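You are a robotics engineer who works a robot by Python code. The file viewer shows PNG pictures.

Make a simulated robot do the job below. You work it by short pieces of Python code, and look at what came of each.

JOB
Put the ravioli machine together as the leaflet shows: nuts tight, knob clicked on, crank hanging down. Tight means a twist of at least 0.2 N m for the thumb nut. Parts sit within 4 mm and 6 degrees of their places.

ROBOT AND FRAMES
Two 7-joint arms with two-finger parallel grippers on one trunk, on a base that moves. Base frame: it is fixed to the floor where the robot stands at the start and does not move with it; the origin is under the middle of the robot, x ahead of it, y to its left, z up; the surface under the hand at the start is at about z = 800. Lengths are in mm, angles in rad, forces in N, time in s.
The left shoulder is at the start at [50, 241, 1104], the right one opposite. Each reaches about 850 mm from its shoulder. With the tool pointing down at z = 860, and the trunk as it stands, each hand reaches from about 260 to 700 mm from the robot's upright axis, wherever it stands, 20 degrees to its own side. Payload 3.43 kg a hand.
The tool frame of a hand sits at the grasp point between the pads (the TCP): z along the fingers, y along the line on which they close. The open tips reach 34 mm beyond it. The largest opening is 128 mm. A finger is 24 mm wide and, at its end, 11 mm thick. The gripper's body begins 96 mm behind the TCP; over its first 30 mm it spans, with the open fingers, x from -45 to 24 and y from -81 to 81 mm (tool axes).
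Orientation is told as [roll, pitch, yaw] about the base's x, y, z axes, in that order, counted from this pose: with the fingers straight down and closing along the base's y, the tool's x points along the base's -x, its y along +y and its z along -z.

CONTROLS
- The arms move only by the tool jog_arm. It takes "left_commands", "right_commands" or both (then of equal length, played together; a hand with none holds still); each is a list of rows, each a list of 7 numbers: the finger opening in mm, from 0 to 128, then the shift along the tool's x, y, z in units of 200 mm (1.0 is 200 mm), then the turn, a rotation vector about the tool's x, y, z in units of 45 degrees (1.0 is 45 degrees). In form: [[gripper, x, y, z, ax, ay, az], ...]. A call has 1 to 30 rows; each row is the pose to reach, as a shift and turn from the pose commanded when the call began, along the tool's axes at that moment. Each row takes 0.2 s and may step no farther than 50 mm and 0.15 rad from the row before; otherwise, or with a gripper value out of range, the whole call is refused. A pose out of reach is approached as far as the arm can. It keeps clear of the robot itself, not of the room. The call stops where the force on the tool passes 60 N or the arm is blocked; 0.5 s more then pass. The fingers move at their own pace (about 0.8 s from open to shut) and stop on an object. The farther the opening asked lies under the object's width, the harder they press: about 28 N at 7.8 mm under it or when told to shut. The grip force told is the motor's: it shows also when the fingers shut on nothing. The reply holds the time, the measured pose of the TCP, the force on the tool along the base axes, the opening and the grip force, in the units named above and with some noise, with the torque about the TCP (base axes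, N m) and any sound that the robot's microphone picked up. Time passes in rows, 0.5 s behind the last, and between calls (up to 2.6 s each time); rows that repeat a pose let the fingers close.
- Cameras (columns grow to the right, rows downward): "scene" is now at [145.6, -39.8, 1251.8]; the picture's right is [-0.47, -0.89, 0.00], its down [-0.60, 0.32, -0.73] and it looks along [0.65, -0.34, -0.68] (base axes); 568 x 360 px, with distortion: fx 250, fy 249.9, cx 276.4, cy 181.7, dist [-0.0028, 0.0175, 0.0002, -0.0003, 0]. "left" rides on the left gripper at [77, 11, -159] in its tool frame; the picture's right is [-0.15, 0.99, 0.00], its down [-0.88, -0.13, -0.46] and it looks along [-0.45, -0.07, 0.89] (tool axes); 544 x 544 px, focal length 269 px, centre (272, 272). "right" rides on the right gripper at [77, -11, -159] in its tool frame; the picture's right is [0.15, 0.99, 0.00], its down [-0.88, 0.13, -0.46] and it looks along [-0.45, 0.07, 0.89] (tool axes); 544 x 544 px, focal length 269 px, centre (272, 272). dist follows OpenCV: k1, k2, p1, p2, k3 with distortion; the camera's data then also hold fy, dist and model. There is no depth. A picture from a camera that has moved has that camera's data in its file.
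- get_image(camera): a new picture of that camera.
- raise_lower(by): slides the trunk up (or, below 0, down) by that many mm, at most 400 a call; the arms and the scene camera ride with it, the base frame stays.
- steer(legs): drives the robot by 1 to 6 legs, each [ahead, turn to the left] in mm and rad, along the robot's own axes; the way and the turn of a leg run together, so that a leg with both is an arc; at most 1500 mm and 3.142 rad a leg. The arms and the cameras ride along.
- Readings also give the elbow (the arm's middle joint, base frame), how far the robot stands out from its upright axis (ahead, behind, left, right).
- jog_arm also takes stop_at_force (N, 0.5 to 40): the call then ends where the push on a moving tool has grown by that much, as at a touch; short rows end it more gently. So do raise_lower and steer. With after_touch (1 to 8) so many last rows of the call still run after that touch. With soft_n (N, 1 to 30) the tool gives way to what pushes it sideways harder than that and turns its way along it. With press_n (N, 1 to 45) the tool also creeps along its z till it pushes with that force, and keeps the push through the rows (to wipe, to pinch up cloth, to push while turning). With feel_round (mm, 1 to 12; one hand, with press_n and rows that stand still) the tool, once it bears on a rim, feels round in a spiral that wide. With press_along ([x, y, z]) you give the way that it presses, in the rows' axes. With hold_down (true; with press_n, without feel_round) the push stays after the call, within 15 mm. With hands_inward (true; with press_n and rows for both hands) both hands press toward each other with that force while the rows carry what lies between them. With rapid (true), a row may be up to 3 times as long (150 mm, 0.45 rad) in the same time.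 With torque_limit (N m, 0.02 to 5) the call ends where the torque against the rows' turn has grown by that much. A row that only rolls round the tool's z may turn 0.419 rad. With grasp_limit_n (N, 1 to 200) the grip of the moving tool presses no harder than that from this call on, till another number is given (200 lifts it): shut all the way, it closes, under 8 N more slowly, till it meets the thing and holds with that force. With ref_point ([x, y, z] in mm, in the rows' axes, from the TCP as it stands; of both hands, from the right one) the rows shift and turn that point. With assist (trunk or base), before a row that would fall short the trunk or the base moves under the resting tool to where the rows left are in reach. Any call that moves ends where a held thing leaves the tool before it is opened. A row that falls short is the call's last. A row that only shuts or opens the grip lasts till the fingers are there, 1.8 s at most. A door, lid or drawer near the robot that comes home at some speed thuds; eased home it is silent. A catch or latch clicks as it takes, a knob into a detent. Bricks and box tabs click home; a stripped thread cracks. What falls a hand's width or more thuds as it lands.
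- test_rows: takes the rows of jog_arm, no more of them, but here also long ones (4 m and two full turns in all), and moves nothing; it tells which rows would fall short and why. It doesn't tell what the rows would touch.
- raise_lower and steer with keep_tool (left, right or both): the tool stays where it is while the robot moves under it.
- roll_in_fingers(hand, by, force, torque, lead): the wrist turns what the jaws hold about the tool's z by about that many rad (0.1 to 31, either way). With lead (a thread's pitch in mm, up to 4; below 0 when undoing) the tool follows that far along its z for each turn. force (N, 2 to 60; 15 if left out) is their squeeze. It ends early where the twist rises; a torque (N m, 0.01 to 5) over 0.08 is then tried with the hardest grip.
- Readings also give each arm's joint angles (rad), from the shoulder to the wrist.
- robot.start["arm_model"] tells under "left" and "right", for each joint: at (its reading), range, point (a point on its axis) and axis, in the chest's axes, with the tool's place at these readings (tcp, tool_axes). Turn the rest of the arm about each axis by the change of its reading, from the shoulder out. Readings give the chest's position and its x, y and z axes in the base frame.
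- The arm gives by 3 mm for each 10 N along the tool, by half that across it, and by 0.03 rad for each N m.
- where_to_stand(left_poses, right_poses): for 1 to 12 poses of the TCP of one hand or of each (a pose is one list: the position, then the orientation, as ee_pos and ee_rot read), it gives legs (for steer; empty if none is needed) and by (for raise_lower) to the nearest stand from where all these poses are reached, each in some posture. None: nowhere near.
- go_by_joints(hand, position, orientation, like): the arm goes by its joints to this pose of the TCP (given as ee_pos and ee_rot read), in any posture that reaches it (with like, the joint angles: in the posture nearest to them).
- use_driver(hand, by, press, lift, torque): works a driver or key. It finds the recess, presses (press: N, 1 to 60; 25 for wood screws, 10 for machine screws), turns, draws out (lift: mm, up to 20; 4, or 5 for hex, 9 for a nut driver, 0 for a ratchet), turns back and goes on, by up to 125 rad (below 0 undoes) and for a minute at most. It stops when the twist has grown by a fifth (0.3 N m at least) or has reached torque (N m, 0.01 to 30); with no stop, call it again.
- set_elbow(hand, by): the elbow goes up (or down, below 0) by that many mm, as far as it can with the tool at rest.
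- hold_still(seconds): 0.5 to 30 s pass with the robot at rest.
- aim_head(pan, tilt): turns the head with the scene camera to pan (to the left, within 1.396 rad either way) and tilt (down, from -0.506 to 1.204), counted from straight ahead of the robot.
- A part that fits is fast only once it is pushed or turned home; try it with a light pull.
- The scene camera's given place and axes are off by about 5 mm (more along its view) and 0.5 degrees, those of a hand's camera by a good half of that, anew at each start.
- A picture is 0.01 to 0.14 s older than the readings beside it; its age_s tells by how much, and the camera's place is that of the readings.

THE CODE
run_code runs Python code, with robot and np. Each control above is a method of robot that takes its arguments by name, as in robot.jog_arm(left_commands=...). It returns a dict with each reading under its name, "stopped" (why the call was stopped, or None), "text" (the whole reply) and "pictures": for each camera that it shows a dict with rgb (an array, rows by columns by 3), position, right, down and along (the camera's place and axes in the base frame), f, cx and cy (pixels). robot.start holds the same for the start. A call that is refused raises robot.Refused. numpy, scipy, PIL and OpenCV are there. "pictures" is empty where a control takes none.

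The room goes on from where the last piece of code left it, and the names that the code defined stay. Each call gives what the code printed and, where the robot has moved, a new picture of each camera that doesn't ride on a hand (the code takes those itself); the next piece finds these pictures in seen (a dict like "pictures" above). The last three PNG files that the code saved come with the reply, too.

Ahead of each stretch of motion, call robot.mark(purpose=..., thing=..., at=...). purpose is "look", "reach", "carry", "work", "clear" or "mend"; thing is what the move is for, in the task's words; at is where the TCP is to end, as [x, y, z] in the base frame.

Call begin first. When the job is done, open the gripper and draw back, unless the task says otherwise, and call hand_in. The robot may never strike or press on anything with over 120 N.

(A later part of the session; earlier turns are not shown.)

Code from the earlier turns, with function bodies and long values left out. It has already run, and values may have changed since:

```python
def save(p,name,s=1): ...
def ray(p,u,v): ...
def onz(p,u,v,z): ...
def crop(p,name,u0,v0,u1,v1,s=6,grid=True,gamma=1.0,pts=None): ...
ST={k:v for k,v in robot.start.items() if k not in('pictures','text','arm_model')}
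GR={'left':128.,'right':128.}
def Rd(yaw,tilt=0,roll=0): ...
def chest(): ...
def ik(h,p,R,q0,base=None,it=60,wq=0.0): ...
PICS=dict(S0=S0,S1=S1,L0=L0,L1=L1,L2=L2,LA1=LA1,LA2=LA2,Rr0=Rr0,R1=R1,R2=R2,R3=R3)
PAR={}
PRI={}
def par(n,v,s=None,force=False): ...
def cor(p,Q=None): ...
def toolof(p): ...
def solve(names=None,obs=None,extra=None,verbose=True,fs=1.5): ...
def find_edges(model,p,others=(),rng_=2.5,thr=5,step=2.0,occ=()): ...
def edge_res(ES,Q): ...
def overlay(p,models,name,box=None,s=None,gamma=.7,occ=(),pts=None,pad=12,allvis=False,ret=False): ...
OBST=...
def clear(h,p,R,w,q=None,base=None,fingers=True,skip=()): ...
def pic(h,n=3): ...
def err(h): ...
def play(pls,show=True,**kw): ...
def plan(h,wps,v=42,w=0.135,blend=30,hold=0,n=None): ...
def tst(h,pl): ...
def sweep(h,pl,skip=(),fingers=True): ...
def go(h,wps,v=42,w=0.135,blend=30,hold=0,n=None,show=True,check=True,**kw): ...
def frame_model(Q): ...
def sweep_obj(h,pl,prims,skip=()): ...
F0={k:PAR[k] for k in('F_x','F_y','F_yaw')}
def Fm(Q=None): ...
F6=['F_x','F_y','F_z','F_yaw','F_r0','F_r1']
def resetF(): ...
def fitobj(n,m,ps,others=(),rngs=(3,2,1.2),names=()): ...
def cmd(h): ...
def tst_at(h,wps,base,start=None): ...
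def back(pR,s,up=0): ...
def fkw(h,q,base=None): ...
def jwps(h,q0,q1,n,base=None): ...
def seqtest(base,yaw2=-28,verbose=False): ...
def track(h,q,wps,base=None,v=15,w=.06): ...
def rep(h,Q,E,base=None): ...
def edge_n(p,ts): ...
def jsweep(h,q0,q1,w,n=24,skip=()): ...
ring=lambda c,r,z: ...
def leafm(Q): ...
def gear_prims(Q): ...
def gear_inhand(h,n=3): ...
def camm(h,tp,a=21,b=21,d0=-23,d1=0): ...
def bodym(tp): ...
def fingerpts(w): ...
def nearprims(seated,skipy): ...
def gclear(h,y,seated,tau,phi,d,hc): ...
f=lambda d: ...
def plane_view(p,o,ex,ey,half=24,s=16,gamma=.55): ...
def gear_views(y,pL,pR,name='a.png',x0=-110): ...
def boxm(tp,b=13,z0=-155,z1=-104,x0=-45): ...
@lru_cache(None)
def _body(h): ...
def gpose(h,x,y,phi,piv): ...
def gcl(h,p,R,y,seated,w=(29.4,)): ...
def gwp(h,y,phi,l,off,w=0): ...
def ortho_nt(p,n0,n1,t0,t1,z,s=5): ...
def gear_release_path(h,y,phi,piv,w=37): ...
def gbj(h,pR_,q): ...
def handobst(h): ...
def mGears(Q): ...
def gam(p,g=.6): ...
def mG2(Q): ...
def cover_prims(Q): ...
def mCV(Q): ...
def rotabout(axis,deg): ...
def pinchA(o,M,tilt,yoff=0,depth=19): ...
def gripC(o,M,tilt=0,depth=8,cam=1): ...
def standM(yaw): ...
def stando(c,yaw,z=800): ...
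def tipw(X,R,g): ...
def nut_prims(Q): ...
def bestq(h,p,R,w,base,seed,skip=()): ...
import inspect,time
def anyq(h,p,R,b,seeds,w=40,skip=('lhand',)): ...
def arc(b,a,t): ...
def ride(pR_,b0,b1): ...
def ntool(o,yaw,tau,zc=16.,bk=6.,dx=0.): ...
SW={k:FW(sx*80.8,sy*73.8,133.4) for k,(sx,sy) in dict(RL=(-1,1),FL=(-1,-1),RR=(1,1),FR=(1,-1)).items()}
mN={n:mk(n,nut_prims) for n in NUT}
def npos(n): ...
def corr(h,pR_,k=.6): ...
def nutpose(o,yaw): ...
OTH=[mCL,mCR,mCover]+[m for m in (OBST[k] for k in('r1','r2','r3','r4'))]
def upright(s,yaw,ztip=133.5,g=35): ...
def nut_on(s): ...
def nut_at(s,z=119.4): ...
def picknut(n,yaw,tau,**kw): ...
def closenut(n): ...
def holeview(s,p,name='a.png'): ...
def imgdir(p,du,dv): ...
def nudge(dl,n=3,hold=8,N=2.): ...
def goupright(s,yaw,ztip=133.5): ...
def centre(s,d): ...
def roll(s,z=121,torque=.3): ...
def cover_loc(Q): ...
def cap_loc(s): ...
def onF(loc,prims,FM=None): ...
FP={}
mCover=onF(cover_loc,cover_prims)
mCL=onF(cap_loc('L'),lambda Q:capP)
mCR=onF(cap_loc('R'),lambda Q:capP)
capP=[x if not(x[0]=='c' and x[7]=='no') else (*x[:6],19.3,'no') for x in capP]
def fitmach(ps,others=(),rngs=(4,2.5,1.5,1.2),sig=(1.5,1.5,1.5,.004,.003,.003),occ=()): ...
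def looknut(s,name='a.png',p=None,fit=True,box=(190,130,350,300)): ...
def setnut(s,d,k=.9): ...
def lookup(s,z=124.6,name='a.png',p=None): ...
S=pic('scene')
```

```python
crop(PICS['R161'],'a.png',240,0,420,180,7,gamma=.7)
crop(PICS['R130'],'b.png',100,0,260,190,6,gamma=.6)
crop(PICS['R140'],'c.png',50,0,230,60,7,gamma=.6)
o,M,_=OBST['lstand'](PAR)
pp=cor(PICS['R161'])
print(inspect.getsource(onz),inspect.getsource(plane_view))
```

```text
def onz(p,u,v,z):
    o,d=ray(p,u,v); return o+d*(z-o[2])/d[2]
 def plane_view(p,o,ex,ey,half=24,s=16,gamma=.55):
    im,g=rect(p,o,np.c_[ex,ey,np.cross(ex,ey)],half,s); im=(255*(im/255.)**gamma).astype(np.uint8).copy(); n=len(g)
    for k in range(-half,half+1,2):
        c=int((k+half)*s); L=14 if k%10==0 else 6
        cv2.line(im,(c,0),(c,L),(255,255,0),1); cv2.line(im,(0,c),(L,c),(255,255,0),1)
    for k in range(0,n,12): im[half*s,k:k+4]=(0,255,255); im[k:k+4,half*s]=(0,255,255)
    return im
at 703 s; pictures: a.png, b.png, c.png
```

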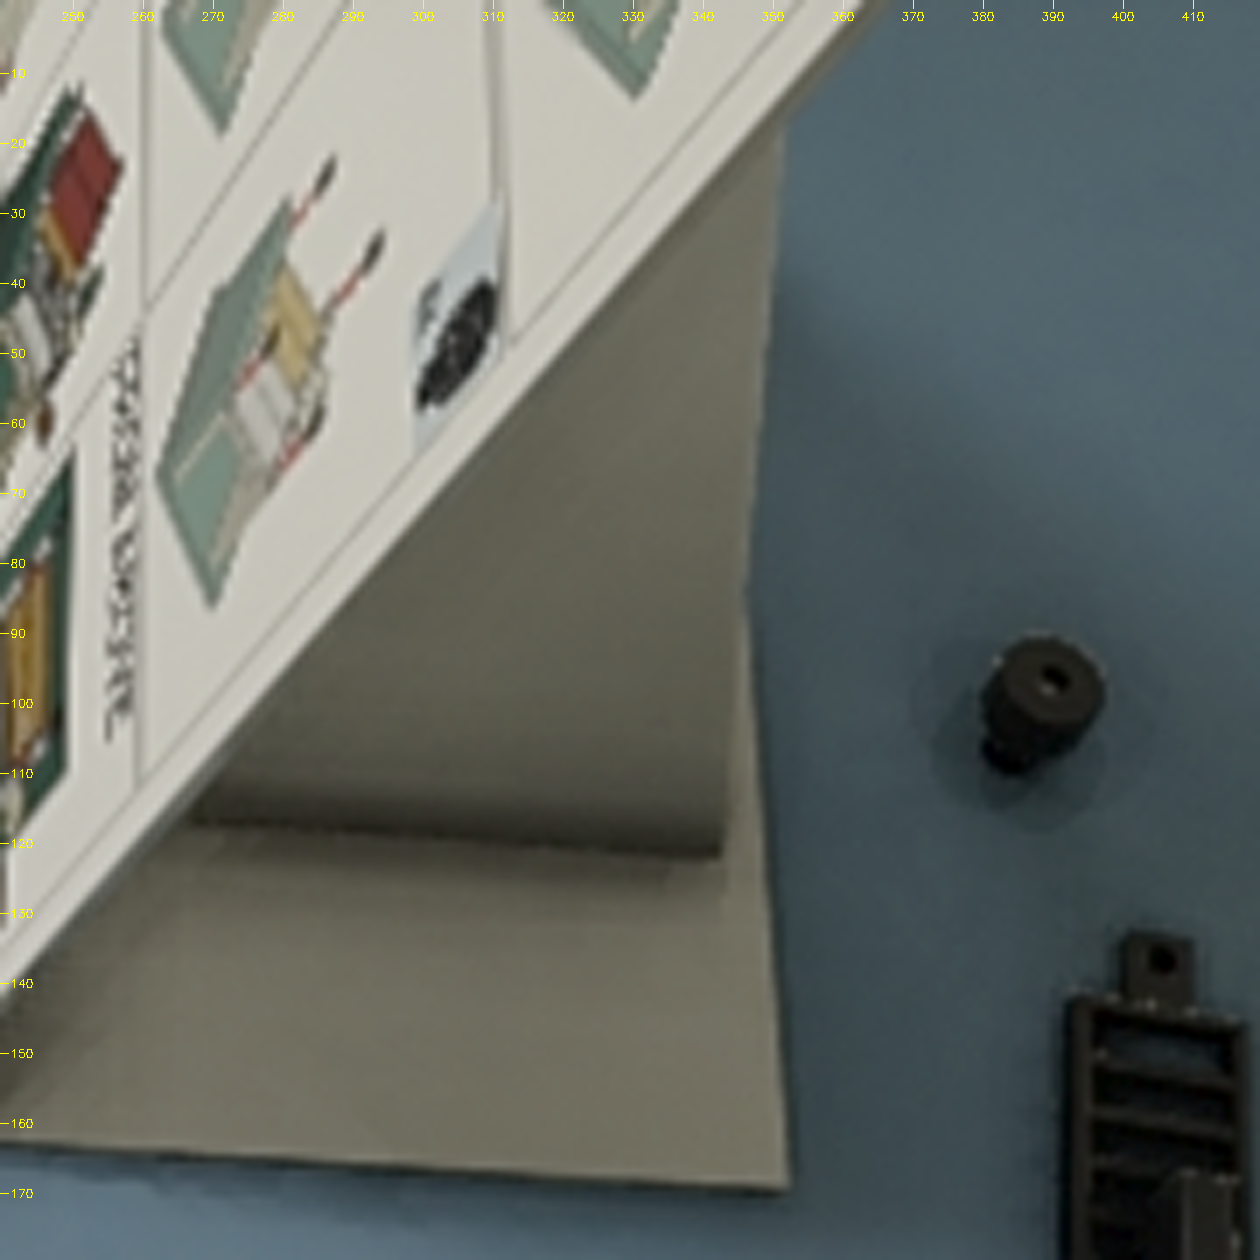

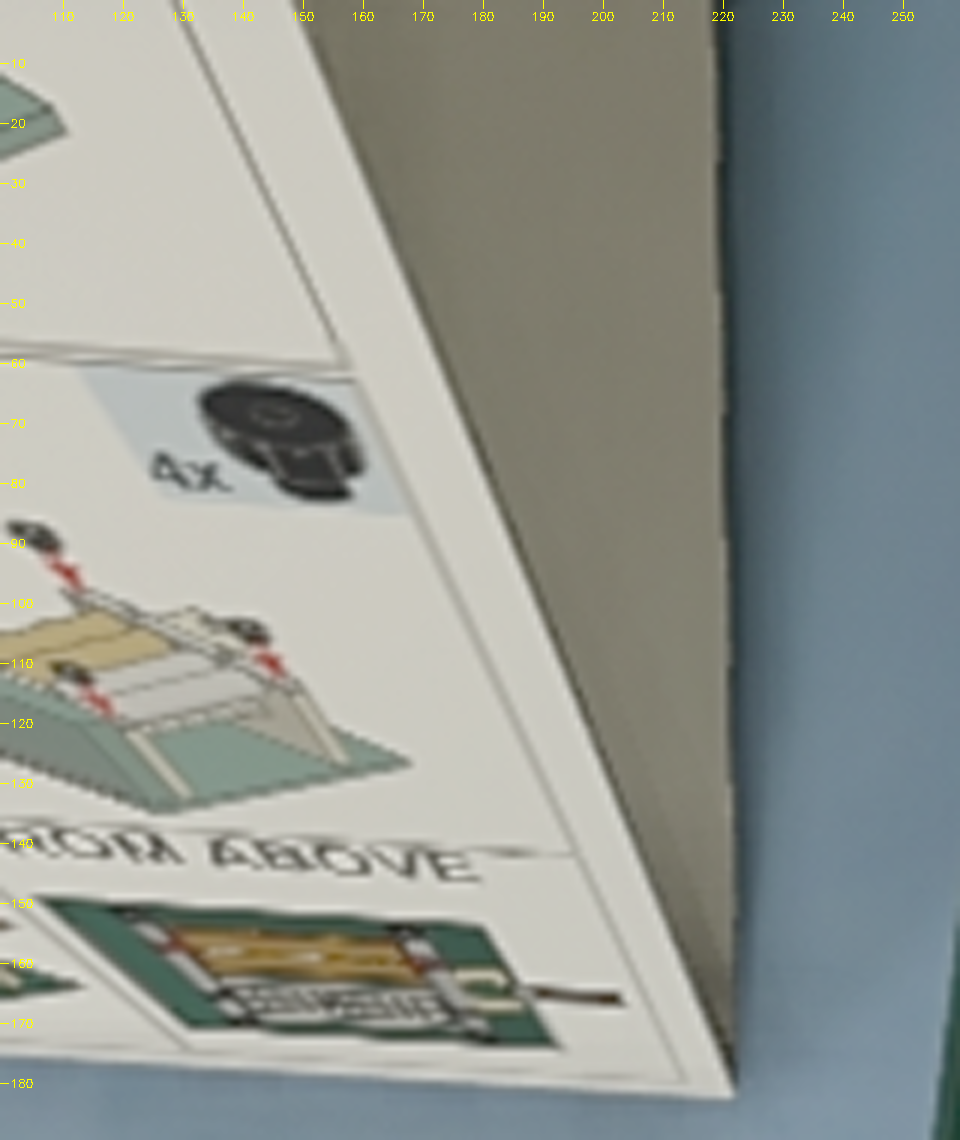

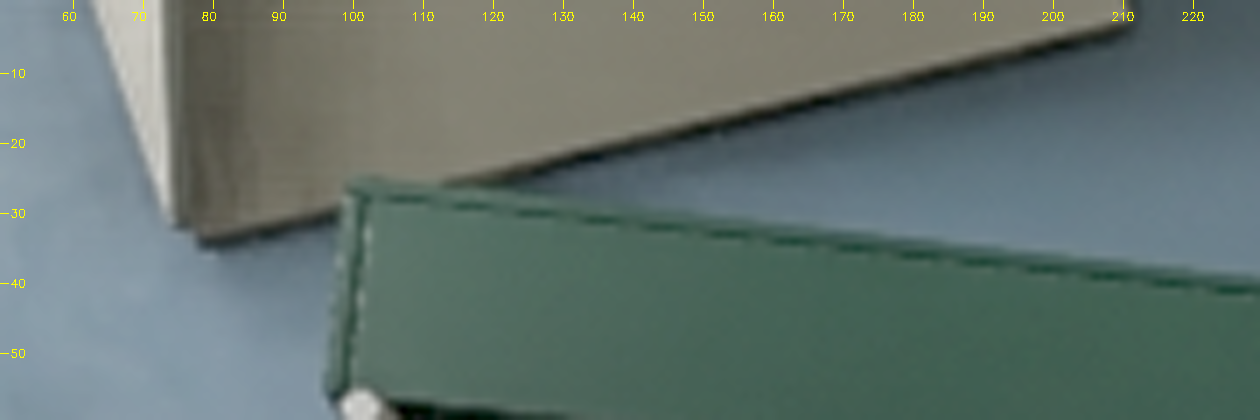

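```python
o,M,_=OBST['lstand'](PAR)
b=(onz(pp,342.5,122,805.3)-o)@M; print(b)
pts=[]
for u,v in[(346,85),(349,50),(352,17)]:
    oo,dd=ray(pp,u,v); ol=(oo-o)@M; dl_=dd@M; x=ol+dl_*(b[0]-ol[0])/dl_[0]; print(x); pts.append(x)
sl_=(pts[-1][1]-b[1])/pts[-1][2]; print(sl_)
WP=[('b',0,421,0,192,-3,3)]+[('b',80,b[0]+1,0.577*z,b[1]+sl_*z+1,z,z+15) for z in range(0,210,15) if 0.577*z<b[1]+sl_*z]
OBST['lstand']=(lambda o,M,WP:lambda Q:(o,M,WP))(o,M,WP); print(len(WP))
seed=np.array([1.17,.62,-1.47,.98,-1.08,.44,-.83])
for y,t in[(60,55),(60,50),(65,50),(70,50),(60,45),(65,45),(55,50),(70,55),(75,55)]:
    G=ntool(npos('n4'),y,t,zc=16.3,dx=2); sh=chest()[0]+chest()[1]@[50,-241,0]
    r_=anyq('right',*G,None,[seed]); dist=np.linalg.norm(G[0]-236*G[1][:,2]-sh)
    print(y,t,round(dist),None if r_ is None else (r_[3],r_[4].round(2),f(clear('right',*G,38,r_[4]))))
```

```text
[335.75 182.62  -0.02]
[335.75 164.25  62.98]
[335.75 150.94 107.38]
[335.75 141.26 140.27]
-0.294802084628326
15
60 55 552 (np.float64(0.99), array([ 1.15,  0.62, -1.43,  1.02, -1.37,  0.39, -0.53]), {'leaflet': 44.4, 'lstand': 16.2, 'frame': 32.6, 'table': 4.7, 'r2': 39.9, 'r1': 40.6, 'capL': 26.7, 'gears': 30.4, 'guard': 16.1, 'cover': 20.0, 'nFL': 22.5})
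60 50 556 (np.float64(0.94), array([ 1.03,  0.54, -1.08,  0.99, -1.73,  0.65, -0.43]), {'leaflet': 33.6, 'lstand': 13.0, 'frame': 26.1, 'table': 4.8, 'r2': 41.4, 'r1': 37.1, 'capL': 26.8, 'gears': 33.2, 'guard': 18.5, 'cover': 25.4, 'nFR': 37.8, 'nFL': 17.6})
65 50 567 (np.float64(0.86), array([ 1.09,  0.53, -1.15,  0.89, -1.49,  0.67, -0.67]), {'lstand': 21.1, 'frame': 34.4, 'table': 4.8, 'r1': 43.9, 'capL': 32.4, 'gears': 38.5, 'guard': 19.7, 'cover': 30.0, 'nFL': 25.7})
70 50 580 (np.float64(0.74), array([ 1.15,  0.51, -1.24,  0.77, -1.25,  0.71, -0.91]), {'lstand': 28.4, 'frame': 43.7, 'table': 4.8, 'capL': 40.3, 'gears': 44.8, 'guard': 21.4, 'cover': 35.8, 'nFL': 34.6})
60 45 562 (np.float64(0.86), array([ 1.01,  0.46, -0.9 ,  0.94, -1.9 ,  0.83, -0.42]), {'leaflet': 21.9, 'lstand': 12.2, 'frame': 27.8, 'table': 5.0, 'r1': 42.2, 'capL': 34.5, 'gears': 39.4, 'guard': 20.9, 'cover': 33.4, 'nFR': 40.3, 'nFL': 20.6})
65 45 573 (np.float64(0.81), array([ 1.08,  0.47, -1.  ,  0.84, -1.69,  0.82, -0.61]), {'leaflet': 35.6, 'lstand': 19.9, 'frame': 38.1, 'table': 5.0, 'capL': 41.4, 'guard': 22.1, 'cover': 40.5, 'nFL': 30.5})
55 50 545 (np.float64(0.93), array([ 1.01,  0.55, -1.06,  1.07, -1.93,  0.63, -0.19]), {'leaflet': 19.0, 'lstand': 4.9, 'frame': 21.0, 'table': 4.8, 'r2': 40.8, 'r1': 34.1, 'capL': 25.3, 'gears': 29.8, 'guard': 17.6, 'cover': 23.1, 'nFR': 31.1, 'nFL': 12.6})
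70 55 578 (np.float64(0.55), array([ 1.4 ,  0.52, -2.02,  0.79, -0.13,  0.49, -1.45]), {'lstand': 26.9, 'table': 4.7, 'guard': 19.2, 'cover': 38.1})
75 55 593 (np.float64(0.58), array([ 1.32,  0.48, -1.83,  0.62, -0.31,  0.67, -1.45]), {'lstand': 28.5, 'table': 4.7, 'guard': 20.8, 'cover': 35.6})
at 703 s; pictures: none, as the robot has not moved
```

```python
pc,Rc=cmd('right'); q0=np.array(ST['right_joint angles']); g=ST['right_width']; GR['right']=g
G=ntool(npos('n4'),68,48,zc=16.3,dx=2); H=back(G,40,12)
up=(pc+[0,0,40],Rc,g)
for mid in ([(np.array([720.,-500,1010]),Rd(180+20,-22),g),(np.array([810.,-370,950]),Rd(180+62,-44),g)],):
    wps=[up]+mid+[(*H,g)]
    Q,E,_=track('right',q0,wps+[G]); print(rep('right',Q,E))
    pl=plan('right',wps,v=42,blend=35); print(f(sweep('right',pl[1:])),f(clear('right',*G,38,Q[-1])),len(pl),tst('right',pl+[(*G,g)]))
qu=track('right',q0,[up])[0][-1]
for Mi in [(np.array([790.,-420,1000]),Rd(180+55,-40)),(np.array([800.,-400,975]),Rd(180+60,-42)),(np.array([770.,-450,1020]),Rd(180+50,-35))]:
  for sd in([1.6,.9,-1.6,1.5,-1.5,1.,-.3],[1.8,.9,-1.9,1.5,-1.5,1.,-.3]):
    qm=ik('right',*Mi,np.array(sd))[0]; Q,E,pl_=track('right',qm,[H,G]); c={}
    for (p_,R_,_),q in zip(pl_,Q):
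        for k,v in clear('right',p_,R_,38,q,skip=('table',)).items(): c[k]=min(c.get(k,1e9),v)
    print(qm.round(2),f(jsweep('right',qu,qm,38)),'\n    ',rep('right',Q,E),f(c))
```

```text
end [ 1.05  0.46 -0.94  0.81 -1.61  0.82 -0.77] elb [ 538. -571. 1026.] marg 0.04 maxstep 0.10 min|j6| 0.82 maxj2 1.20 err 0.0
{'leaflet': 28.7, 'lstand': 35.9, 'frame': 36.7, 'table': 43.6, 'capL': 41.0, 'guard': 36.6, 'cover': 41.0, 'nFR': 43.2, 'nFL': 27.7} {'lstand': 25.2, 'frame': 31.0, 'table': 4.9, 'r1': 42.8, 'capL': 32.4, 'gears': 39.0, 'guard': 21.6, 'cover': 31.2, 'nFL': 22.8} 20 every row is in reach
[ 1.62  1.19 -1.56  1.63 -1.49  0.93 -0.1 ] {'frame': 26.1, 'r1': 42.8, 'capL': 34.9, 'gears': 35.2, 'cover': 25.3, 'nFL': 17.3} 
     end [ 1.22  0.52 -1.42  0.81 -1.18  0.65 -0.81] elb [ 553. -580. 1066.] marg 0.77 maxstep 0.07 min|j6| 0.65 maxj2 1.18 err 0.0 {'leaflet': 24.9, 'lstand': 25.2, 'guard': 21.6}
[ 1.82  1.18 -1.82  1.63 -1.41  0.85 -0.11] {'frame': 26.0, 'r1': 43.1, 'capL': 36.5, 'gears': 35.4, 'cover': 24.5, 'nFL': 17.1} 
     end [ 1.28  0.53 -1.58  0.81 -1.02  0.6  -0.86] elb [ 557. -579. 1079.] marg 0.74 maxstep 0.07 min|j6| 0.58 maxj2 1.17 err 0.0 {'leaflet': 24.9, 'lstand': 25.2, 'guard': 21.6}
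[ 1.54  1.13 -1.55  1.54 -1.41  0.85 -0.27] {'leaflet': 43.8, 'frame': 23.0, 'r1': 39.8, 'capL': 34.1, 'gears': 30.8, 'cover': 19.2, 'nFL': 14.2} 
     end [ 1.22  0.52 -1.42  0.81 -1.18  0.65 -0.81] elb [ 553. -580. 1066.] marg 0.77 maxstep 0.07 min|j6| 0.65 maxj2 1.12 err 0.0 {'leaflet': 27.5, 'lstand': 25.2, 'guard': 21.6}
[ 1.72  1.12 -1.8   1.54 -1.31  0.77 -0.29] {'leaflet': 36.5, 'frame': 22.9, 'r1': 39.7, 'capL': 33.7, 'gears': 30.8, 'cover': 17.9, 'nFL': 13.9} 
     end [ 1.29  0.53 -1.58  0.81 -1.02  0.6  -0.86] elb [ 557. -579. 1079.] marg 0.77 maxstep 0.07 min|j6| 0.59 maxj2 1.11 err 0.0 {'leaflet': 27.5, 'lstand': 25.2, 'guard': 21.6}
[ 1.72  1.24 -1.58  1.71 -1.53  1.08  0.04] {'frame': 30.5, 'capL': 36.5, 'gears': 40.8, 'cover': 34.8, 'nFL': 23.1} 
     end [ 1.23  0.52 -1.43  0.81 -1.17  0.65 -0.82] elb [ 554. -580. 1067.] marg 0.77 maxstep 0.08 min|j6| 0.64 maxj2 1.24 err 0.0 {'leaflet': 22.0, 'lstand': 25.2, 'guard': 21.6}
[ 1.94  1.23 -1.85  1.71 -1.46  1.01  0.03] {'frame': 30.5, 'capL': 37.7, 'gears': 41.2, 'cover': 34.5, 'nFL': 23.0} 
     end [ 1.29  0.53 -1.58  0.81 -1.02  0.6  -0.86] elb [ 557. -579. 1079.] marg 0.70 maxstep 0.08 min|j6| 0.58 maxj2 1.23 err 0.0 {'leaflet': 22.0, 'lstand': 25.2, 'guard': 21.6}
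at 703 s; pictures: scene
```

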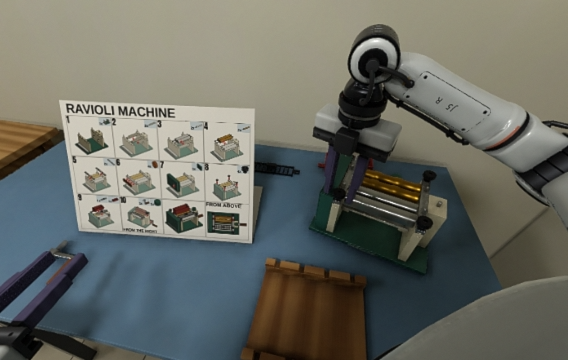

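```python
up=(pc+[0,0,56],Rc,g); qu=track('right',q0,[up])[0][-1]
Mi=(np.array([795.,-420,1000]),Rd(180+58,-41)); qm=ik('right',*Mi,np.array([1.8,1.18,-1.8,1.63,-1.41,.85,-.11]))[0]
js=jsweep('right',qu,qm,38); print(f(js)); assert min(js.values())>24
robot.mark(purpose='clear',thing='thumb nut',at=[float(x) for x in up[0]])
r=go('right',[up],v=30)
robot.mark(purpose='reach',thing='thumb nut',at=[float(x) for x in G[0]])
r=gbj('right',Mi,qm)
wps=[(np.array([828.,-325,925]),Rd(180+67,-47),g),(*H,g)]
pl=plan('right',wps,v=38,blend=35); c_=f(sweep('right',pl)); print(c_); assert min(c_.values())>22
r=play({'right':pl}); print(ST['right_joint angles'],ST['right_elbow'])
p=pic('right'); resetF(); fitobj('n4',mN['n4'],[gam(p)],rngs=(2.5,1.5)); print(npos('n4')); overlay(p,[mN['n4']],'a.png',pad=40,s=8,gamma=.55); save(gam(p),'r.png',2)
```

```text
{'frame': 38.4, 'cover': 35.4, 'nFL': 29.5}
R t 703.8 p [614.3, -496.2, 1021.0] r [-0.006, 0.013, 2.477] F [0.6, -0.5, -0.4] T [0.02, 0.02, -0.02] w 37.8 g 0.1 stop: None
   > right joints allow a turn about the tool's z of: [1.047, -4.887]
   > stops so far: 1
   err [-0.07  0.35  0.42] [ 0.97  0.62 -0.47]
R t 706.9 p [794.7, -418.5, 999.6] r [-0.004, 0.716, -2.131] F [0.1, 1.1, 0.2] T [0.04, 0.0, -0.01] w 37.8 g 0.2 stop: None
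   > stops so far: 1
[1.714, 1.176, -1.693, 1.58, -1.361, 0.88, -0.232] err [0.58 0.92 1.34] [-0.09  4.33 -0.34]
{'leaflet': 31.2, 'lstand': 35.9, 'table': 43.6, 'guard': 36.6}
R t 708.7 p [840.4, -266.4, 873.4] r [-0.004, 0.833, -1.962] F [0.0, 0.0, 0.1] T [0.01, 0.0, -0.03] w 37.8 g 0.0 stop: None
   > right joints allow a turn about the tool's z of: [4.363, -2.269]
   > stops so far: 1
   err [ 0.41  3.11 -1.92] [-3.84  5.6  -4.54]
[1.37, 0.681, -1.628, 1.038, -1.101, 0.599, -0.695] [558.4, -625.7, 1103.7]
cost 3.7 n 64
n4_x=858.0±0.2; n4_y=-221.6±0.2; n4_yaw=0.0000±0.0500
[ 857.99 -221.65  800.  ]
a.png box (213, 187, 321, 295) s 8
at 709 s; pictures: scene, a.png, r.png
```

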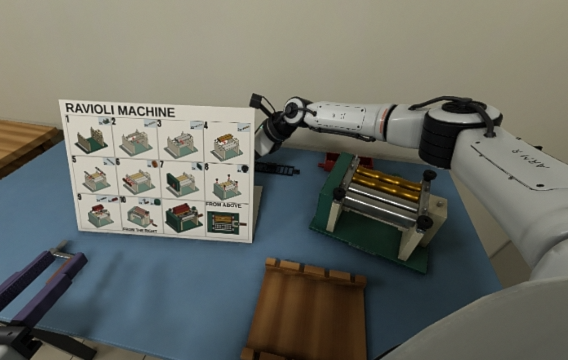

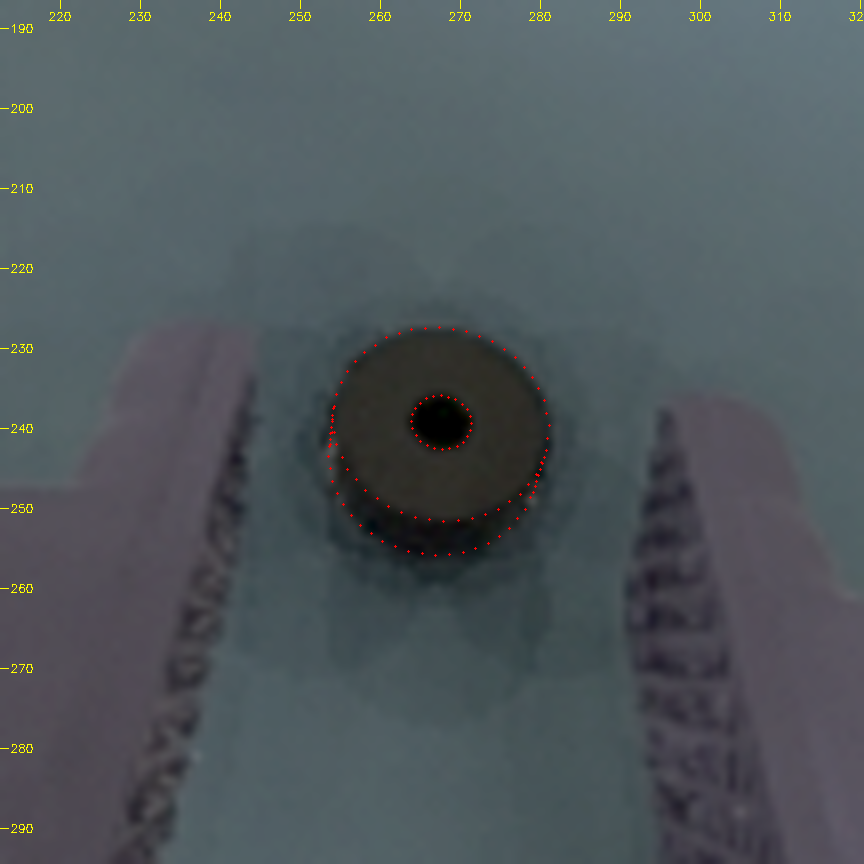

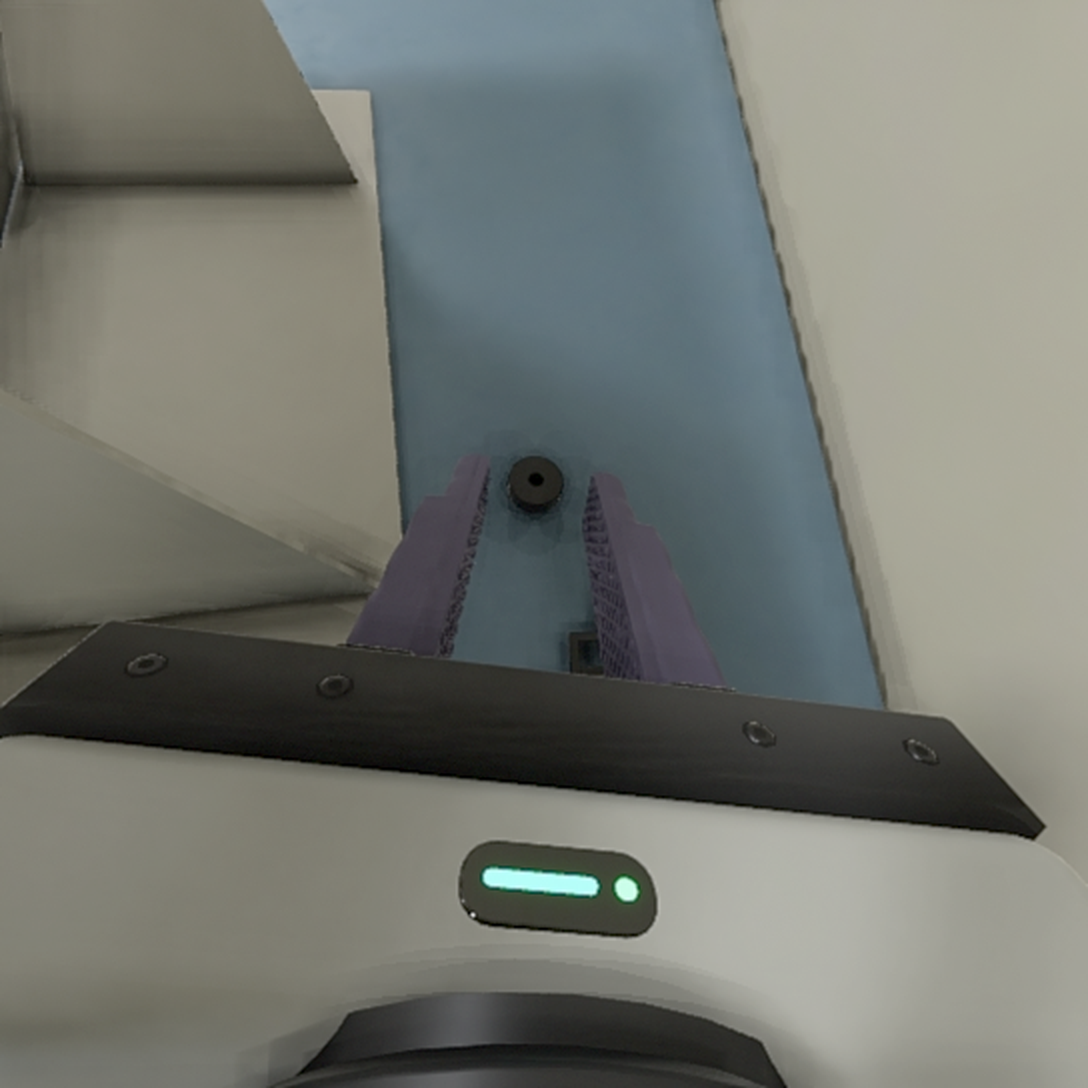

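```python
c=picknut('n4',68,48,zc=16.0,dx=1.5,bk=7)
assert abs(c[1])<2 and abs(c[0]+1.5)<3 and 24<c[2]<30.5
closenut('n4')
pc,Rc=cmd('right'); Hs=nutpose(SW['RL']+[0,0,7],60)
wps=[(pc+[-6,-30,42],Rc,0),nutpose([825,-360,925],66),nutpose([775,-500,968],62),nutpose(SW['RL']+[3,6,24],60),Hs]
pl=plan('right',wps,v=42,blend=35)
Q,E,_=track('right',np.array(ST['right_joint angles']),wps+[nutpose(SW['RL']-[0,0,9],60)]); print(rep('right',Q,E))
print(f(sweep('right',pl[1:])),f(sweep_obj('right',pl[1:],nut_prims)),tst('right',pl),len(pl))
print(f(clear('right',*nutpose(SW['RL']-[0,0,9],60),35,Q[-1])))
```

```text
R t 710.1 p [850.0, -242.7, 836.1] r [0.002, 0.845, -1.955] F [0.2, 0.1, -0.1] T [-0.01, 0.03, -0.02] w 37.8 g 0.0 stop: None
   > right joints allow a turn about the tool's z of: [4.538, -2.094]
   > stops so far: 1
   err [0.39 0.96 0.06] [ 3.75  0.35 -5.18]
cost 1.8 n 58
n4_x=858.2±0.2; n4_y=-222.0±0.2; n4_yaw=-0.0000±0.0500
disc in tool [-2.58 -0.08 28.1 ]
R t 711.6 p [850.1, -242.8, 835.9] r [0.002, 0.844, -1.953] F [-0.9, -0.2, 0.2] T [-0.02, -0.02, 0.02] w 24.9 g 5.2 stop: None
   > right joints allow a turn about the tool's z of: [4.538, -2.094]
   > stops so far: 1
   err [ 0.53  0.84 -0.26] [ 3.6   0.89 -2.26]
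cost 1.7 n 51
n4_x=858.4±0.2; n4_y=-222.2±0.2; n4_yaw=-0.0000±0.0500
[ 858.4  -222.21  800.  ] [-2.36  0.03 27.85]
a.png box (229, 211, 306, 290) s 8
end [ 1.55  1.7  -1.67  1.73 -0.98  0.79 -0.87] elb [ 370. -855. 1154.] marg 0.78 maxstep 0.06 min|j6| 0.60 maxj2 1.70 err 0.0
{'leaflet': 36.1, 'frame': 11.3, 'table': 38.9, 'r3': 44.9, 'r4': 27.9, 'capL': 25.3, 'gears': 28.2, 'guard': 33.8, 'cover': 21.4} {'frame': 7.7, 'table': 34.6, 'r4': 26.1, 'capL': 21.0, 'gears': 25.3, 'guard': 28.9, 'cover': 14.5} every row is in reach 12
{'frame': 14.8, 'r3': 22.0, 'r4': 11.9, 'capL': 8.4, 'gears': 13.0, 'cover': 9.7}
at 712 s; pictures: scene, a.png
```

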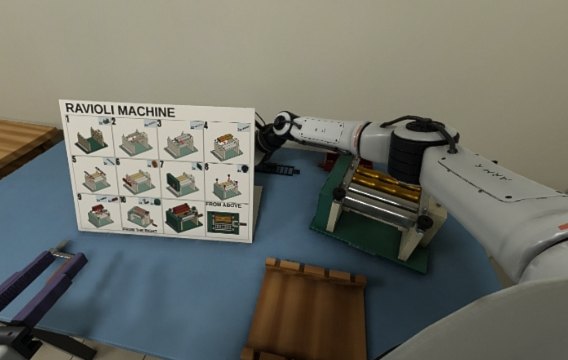

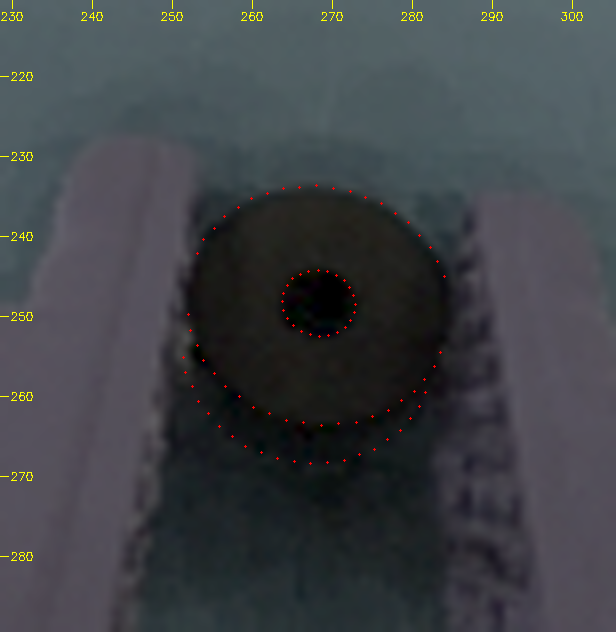

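```python
robot.mark(purpose='carry',thing='thumb nut',at=[float(x) for x in nutpose(SW['RL']-[0,0,9],60)[0]])
r=play({'right':pl},grasp_limit_n=20)
p=pic('right'); pRL=p
# refit the cover, with its height free, from both sides
for k,v in list(PICS.items())[-22:]:
    if v['cam']=='right': tp,tR=toolof(v); print(k,tp.round(),tR[:,2].round(2),round(v['w']))
```

```text
R t 714.3 p [732.1, -586.6, 975.5] r [0.001, 0.845, -2.094] F [0.1, 0.4, -0.8] T [0.05, -0.01, -0.02] w 23.8 g 18.0 stop: None
   > right joints allow a turn about the tool's z of: [3.84, -2.094]
   > stops so far: 1
   err [-0.25  0.9  -0.05] [ 1.26  0.4  -0.09]
R155 [ 533. -636.  968.] [ 0. -0. -1.] 35
R156 [ 534. -635.  966.] [-0.   -0.01 -1.  ] 38
R157 [ 534. -635.  964.] [-0. -0. -1.] 38
R158 [ 904. -332.  882.] [ 0.54  0.35 -0.77] 38
R159 [ 928. -316.  840.] [ 0.54  0.35 -0.76] 38
R160 [ 928. -316.  840.] [ 0.54  0.35 -0.76] 24
R161 [ 612. -510.  980.] [ 0.16  0.62 -0.77] 24
R163 [ 612. -510.  980.] [ 0.16  0.62 -0.77] 24
R164 [ 610. -511.  973.] [ 0.16  0.62 -0.77] 24
R165 [ 610. -511.  969.] [ 0.16  0.63 -0.76] 24
R166 [ 610. -512.  963.] [ 0.16  0.63 -0.76] 24
R168 [ 616. -496.  969.] [-0. -0. -1.] 35
R169 [ 614. -495.  969.] [-0. -0. -1.] 35
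R170 [ 614. -495.  966.] [ 0.01  0.01 -1.  ] 38
R171 [ 615. -495.  964.] [ 0.01 -0.   -1.  ] 38
R173 [ 840. -264.  873.] [ 0.28  0.69 -0.67] 38
R174 [ 851. -240.  836.] [ 0.28  0.69 -0.66] 38
R175 [ 851. -240.  836.] [ 0.28  0.69 -0.66] 25
R176 [ 733. -585.  976.] [ 0.37  0.65 -0.66] 24
at 714 s; pictures: scene
```

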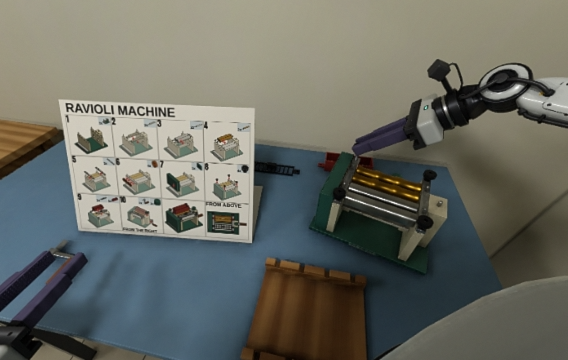

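```python
def fitmach(ps,others=(),rngs=(4,2.5,1.5,1.2),sig=(1.5,1.5,1.5,.004,.003,.003),occ=(),ms=None,quiet=False):
    for n,s in zip(F6,sig): PRI[n]=(F0[n],s)
    al=[frame_model,mCL,mCR,mCover]; ms=ms or al
    for rg in rngs:
        ES=[find_edges(m,p,[x for x in al if x is not m]+OTH[3:]+list(others),rng_=rg,thr=6,occ=occ) for p in ps for m in ms]; ES=[e for e in ES if e]
        solve(F6,obs=[],extra=lambda Q:edge_res(ES,Q)*.6,fs=max(.8,rg*.6),verbose=False)
    if not quiet: print('frame shift',np.array([PAR[n]-F0[n] for n in F6])*[1,1,1,1000,1000,1000],'med res',[(len(e['ii']),float(np.median(np.abs(edge_res([e],PAR)*e['sig'])).round(2))) for e in ES])
for k in('R168','R169','R170','R171'):
    resetF(); fitmach([PICS[k]],ms=[frame_model,mCL,mCR]); FP[k]=Fm()
for k,v in dict(Cx=-120.3,Cy=-.4,bD=30.8,bW=82.4,bH=110.).items(): par(k,v,1.5,True)
par('Cz',15.8,.01,True); par('Cl',0,.004,True); par('Cr',0.002,.01,True)
def cover_box(Q): return [('b',0,Q['bD'],-Q['bW'],Q['bW'],0,Q['bH'])]
for rg in(2,1.5,1.2):
    ES=[]
    for k,FM in FP.items():
        fr=(lambda FM:lambda Q:(*FM,frame_model(Q)[2]))(FM)
        ES.append(find_edges(onF(cover_loc,cover_box,FM),PICS[k],[onF(cap_loc('L'),lambda Q:capP,FM),fr]+OTH[3:],rng_=rg,thr=8))
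    ES=[e for e in ES if e]
    solve(['Cx','Cy','Cr','Cl','bD','bW','bH'],obs=[],extra=lambda Q:edge_res(ES,Q)*.5,fs=max(.6,rg*.4),verbose=rg<1.5)
mCover=onF(cover_loc,cover_box); OTH[2]=mCover; OBST['cover']=mCover
p,d=looknut('RL',p=pRL,box=(60,190,340,330))
```

```text
frame shift [ 0.74 -1.04  0.4  -0.93  2.15  3.58] med res [(311, 0.25), (62, 0.21)]
frame shift [ 0.63 -1.41  0.03 -0.99  1.58  2.4 ] med res [(312, 0.25), (60, 0.2)]
frame shift [-0.76  1.09  1.01  0.6  -2.98  1.41] med res [(86, 0.36), (237, 0.2), (98, 0.06)]
frame shift [-0.1  -0.16  0.85  1.43 -1.7  -0.64] med res [(283, 0.53), (200, 0.41), (185, 0.25)]
cost 18.9 n 1137
Cx=-119.7±0.2; Cy=-0.1±0.1; Cr=0.0±0.0; Cl=-0.0±0.0; bD=30.5±0.1; bW=82.3±0.1; bH=110.3±0.2
cost 2.2 n 54
H_x=0.1±0.5; H_y=-0.0±0.3; H_z=-0.3±0.9; H_r0=-0.0036±0.0186; H_r1=0.0113±0.0274; H_r2=-0.0040±0.0182
frame shift [-1.5  -0.57  0.66 -0.5  -0.53  0.2 ] med res [(7, 0.06), (65, 0.3), (155, 0.13)]
nut rel. stud (frame axes) [-1.85  0.23  6.6 ] axis [ 0.01 -0.01  1.  ]
a.png box (60, 190, 340, 330) s 5
at 714 s; pictures: a.png
```

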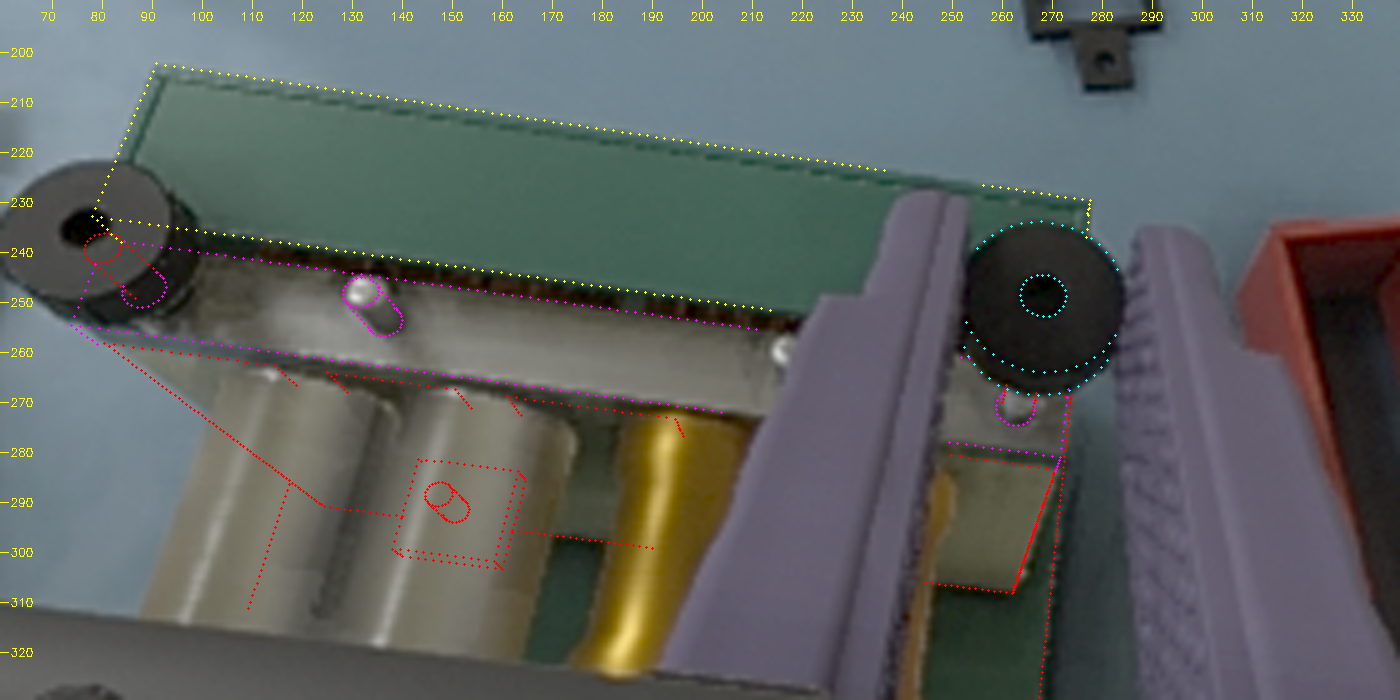

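```python
dd=d-Fm()[1]@np.array([-.6,-.4,0])
p,d=setnut('RL',dd,k=1.)
```

```text
R t 715.9 p [733.3, -587.1, 969.1] r [0.001, 0.843, -2.093] F [0.9, -1.9, -0.7] T [-0.05, 0.02, -0.01] w 23.8 g 18.3 stop: stopped in row 5 (right hand): the force on the tool changed by as much as was asked; the commanded pose now lies on the row's line, as far along as the tool got
   > right joints allow a turn about the tool's z of: [3.84, -2.094]
   > stops so far: 1
   > stopped in row 5 (right hand): the force on the tool changed by as much as was asked; the commanded pose now lies on the row's line, as far along as the tool got
sank 7.057999125290621
cost 1.6 n 52
H_x=0.2±0.5; H_y=-0.1±0.3; H_z=-0.3±0.9; H_r0=-0.0024±0.0186; H_r1=0.0128±0.0276; H_r2=-0.0027±0.0182
frame shift [-1.15 -0.46  1.11 -0.84 -0.86  0.2 ] med res [(7, 0.18), (61, 0.27), (173, 0.14)]
nut rel. stud (frame axes) [-1.23 -0.49 -0.93] axis [ 0.01 -0.    1.  ]
a.png box (225, 200, 315, 290) s 12
at 716 s; pictures: scene, a.png
```

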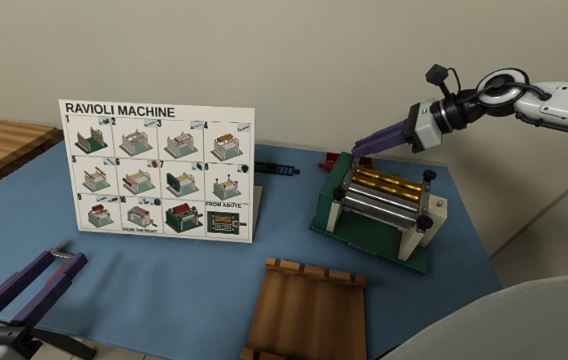

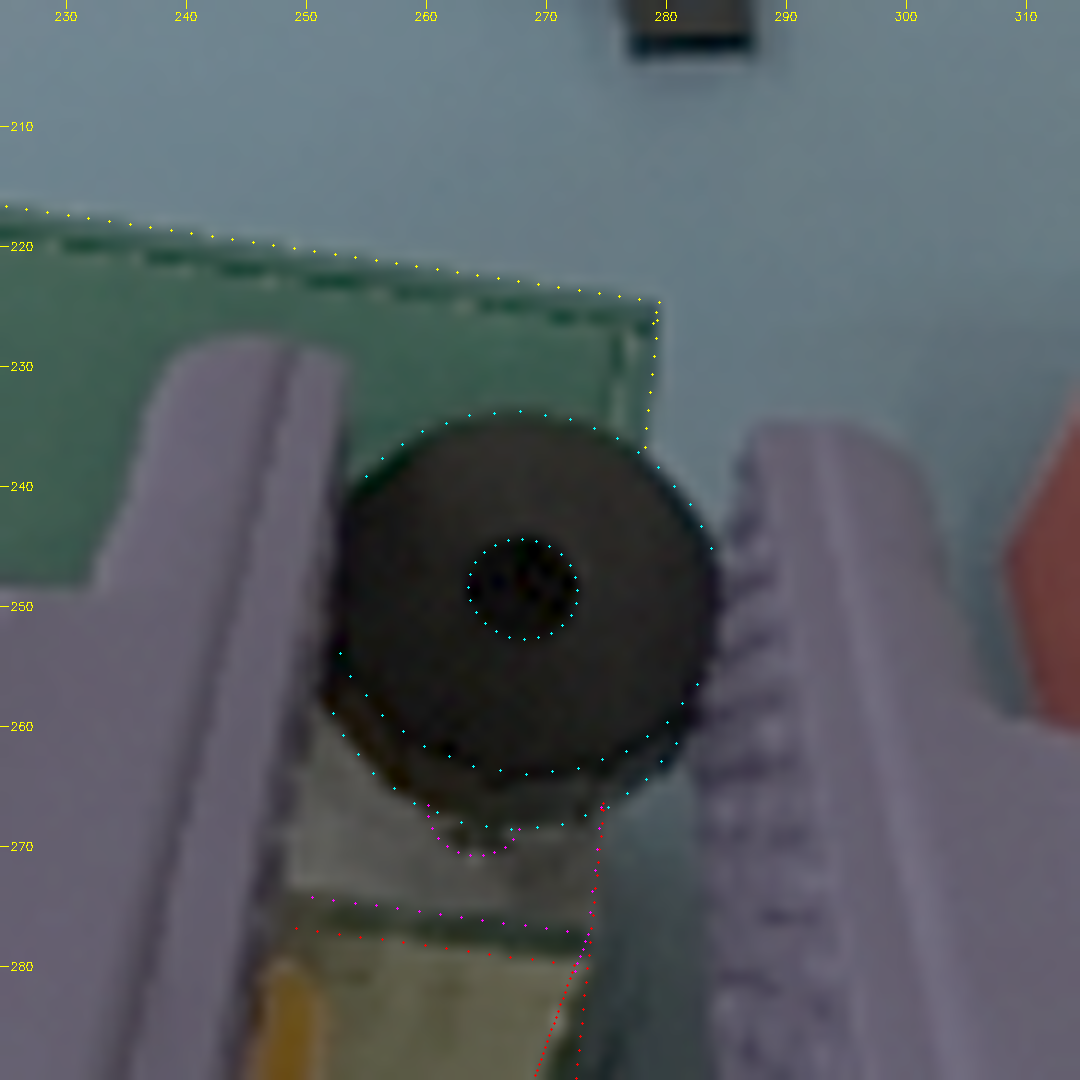

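```python
nudge(Fm()[1]@np.array([.7,.5,0]),hold=10,N=2.5)
p,d=looknut('RL',box=(225,200,315,290))
```

```text
R t 718.6 p [732.8, -587.5, 959.8] r [0.004, 0.848, -2.094] F [1.8, -0.7, 3.7] T [0.03, 0.03, -0.02] w 23.8 g 18.0 stop: None
   > right joints allow a turn about the tool's z of: [3.84, -2.094]
   > stops so far: 1
sank 9.178570013281728
cost 1.8 n 46
H_x=0.1±0.5; H_y=-0.1±0.3; H_z=-0.2±0.9; H_r0=-0.0009±0.0187; H_r1=0.0060±0.0296; H_r2=-0.0010±0.0184
frame shift [ 0.62  0.29  1.32 -1.07 -0.85  0.06] med res [(5, 0.14), (22, 0.25), (183, 0.13)]
nut rel. stud (frame axes) [ -0.66  -0.07 -10.25] axis [ 0.01 -0.    1.  ]
a.png box (225, 200, 315, 290) s 12
at 719 s; pictures: scene, a.png
```

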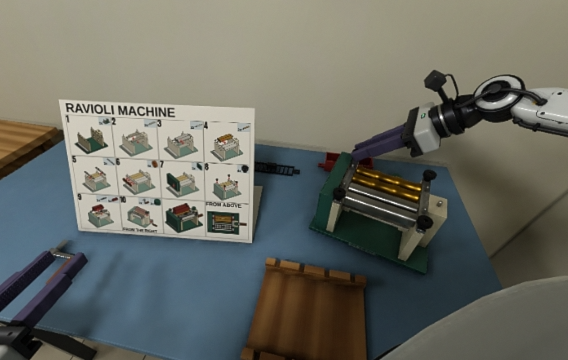

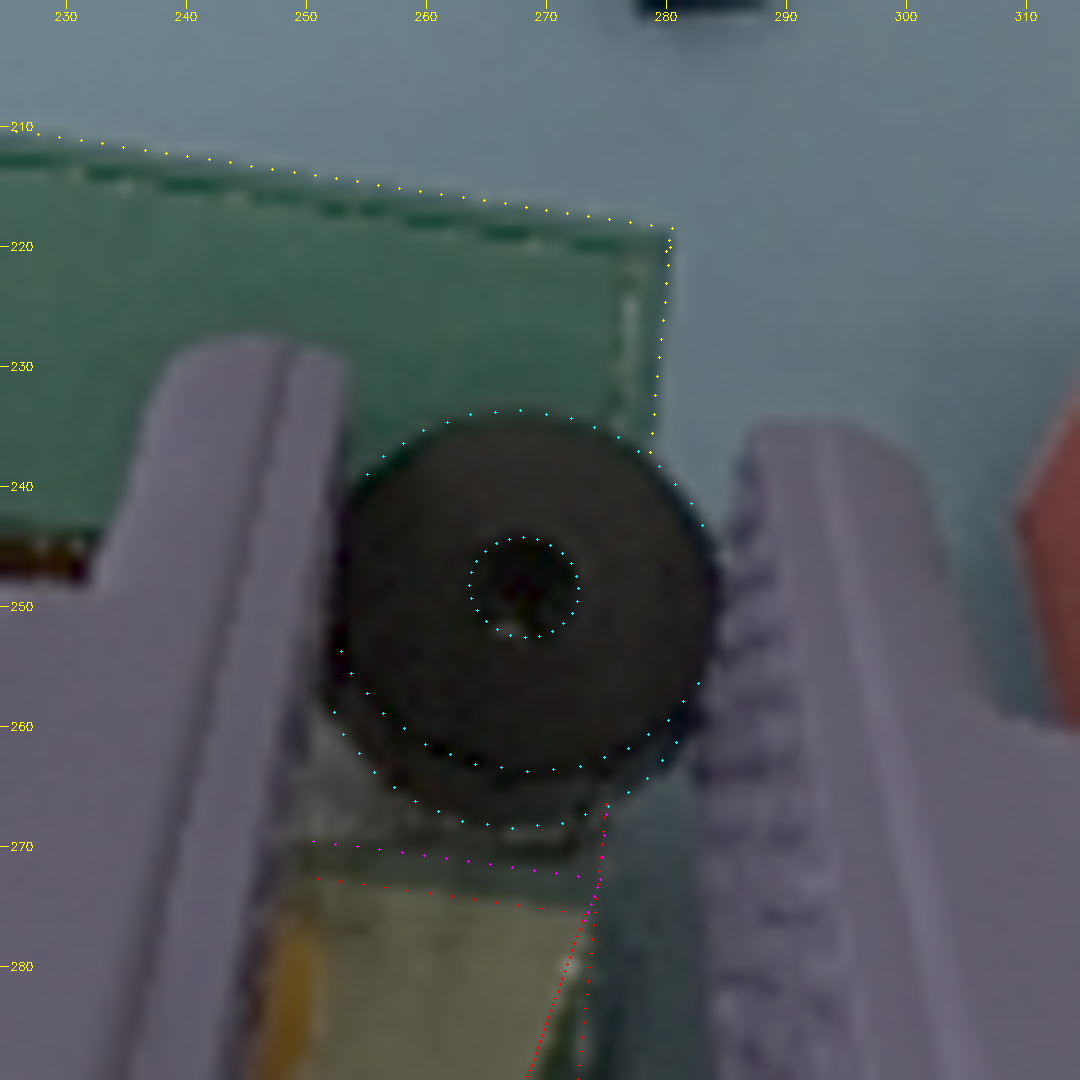

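```python
p,d=goupright('RL',60,134.5)
d=centre('RL',d)
assert np.linalg.norm(d)<1.1
r,(p,d)=roll('RL',121.6)
```

```text
{'frame': 14.2, 'r3': -11.7, 'r4': -11.7, 'capL': 8.9, 'gears': 12.8, 'cover': 8.4} every row is in reach 10
R t 721.8 p [740.8, -569.3, 967.1] r [0.0, 0.0, -2.092] F [1.3, 0.4, 0.7] T [-0.01, -0.02, -0.02] w 35.2 g 0.1 stop: None
   > right joints allow a turn about the tool's z of: [3.316, -2.618]
   > stops so far: 1
   err [-1.66  1.43 -0.39] [-1.52  0.12 -2.24]
frame shift [-0.38 -0.03  0.21  2.6  -0.58  2.93] med res [(272, 0.28), (58, 0.14), (229, 0.21)]
cost 3.6 n 47
nx=-0.5±0.4; ny=0.0±0.2; nz=124.9±0.7
disc centre in tool [ 0.    1.68 27.23] tip height 133.7
a.png box (215, 195, 325, 305) s 9
[ 1.45 -0.84  0.  ]
R t 722.1 p [741.6, -571.5, 967.5] r [0.002, 0.0, -2.092] F [0.5, 0.7, -0.1] T [0.02, 0.0, 0.02] w 35.2 g 0.1 stop: None
   > right joints allow a turn about the tool's z of: [3.316, -2.618]
   > stops so far: 1
   err [-1.52  0.7  -0.73] [ 1.63 -0.42 -1.97]
frame shift [ 0.26 -0.21  0.13  3.64 -0.31  4.11] med res [(288, 0.28), (59, 0.15), (238, 0.26)]
cost 5.9 n 55
nx=-0.5±0.4; ny=0.1±0.2; nz=124.9±0.7
disc centre in tool [ 0.65  0.52 26.83] tip height 133.3
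[0.78 0.3  0.  ]
R t 781.3 p [742.4, -570.3, 963.3] r [0.006, -0.006, 1.224] F [-0.1, 0.4, 0.0] T [0.0, 0.01, 0.0] w 38.1 g 0.0 stop: None
   > stops so far: 1
   > fingers rolled: 18.675
   > strokes: 7
[1.18, 1.059, -0.846, 1.421, -1.815, 1.904, 2.606] [509.5, -739.5, 1105.7]
frame shift [2.33 0.12 0.74 3.02 0.08 2.51] med res [(47, 0.25), (46, 0.19), (128, 0.21)]
cost 4.5 n 48
nx=0.4±0.4; ny=-0.5±0.2; nz=121.9±0.7
disc centre in tool [ 0.65  0.26 26.06] tip height 129.5
a.png box (215, 195, 325, 305) s 9
at 781 s; pictures: scene, a.png
```

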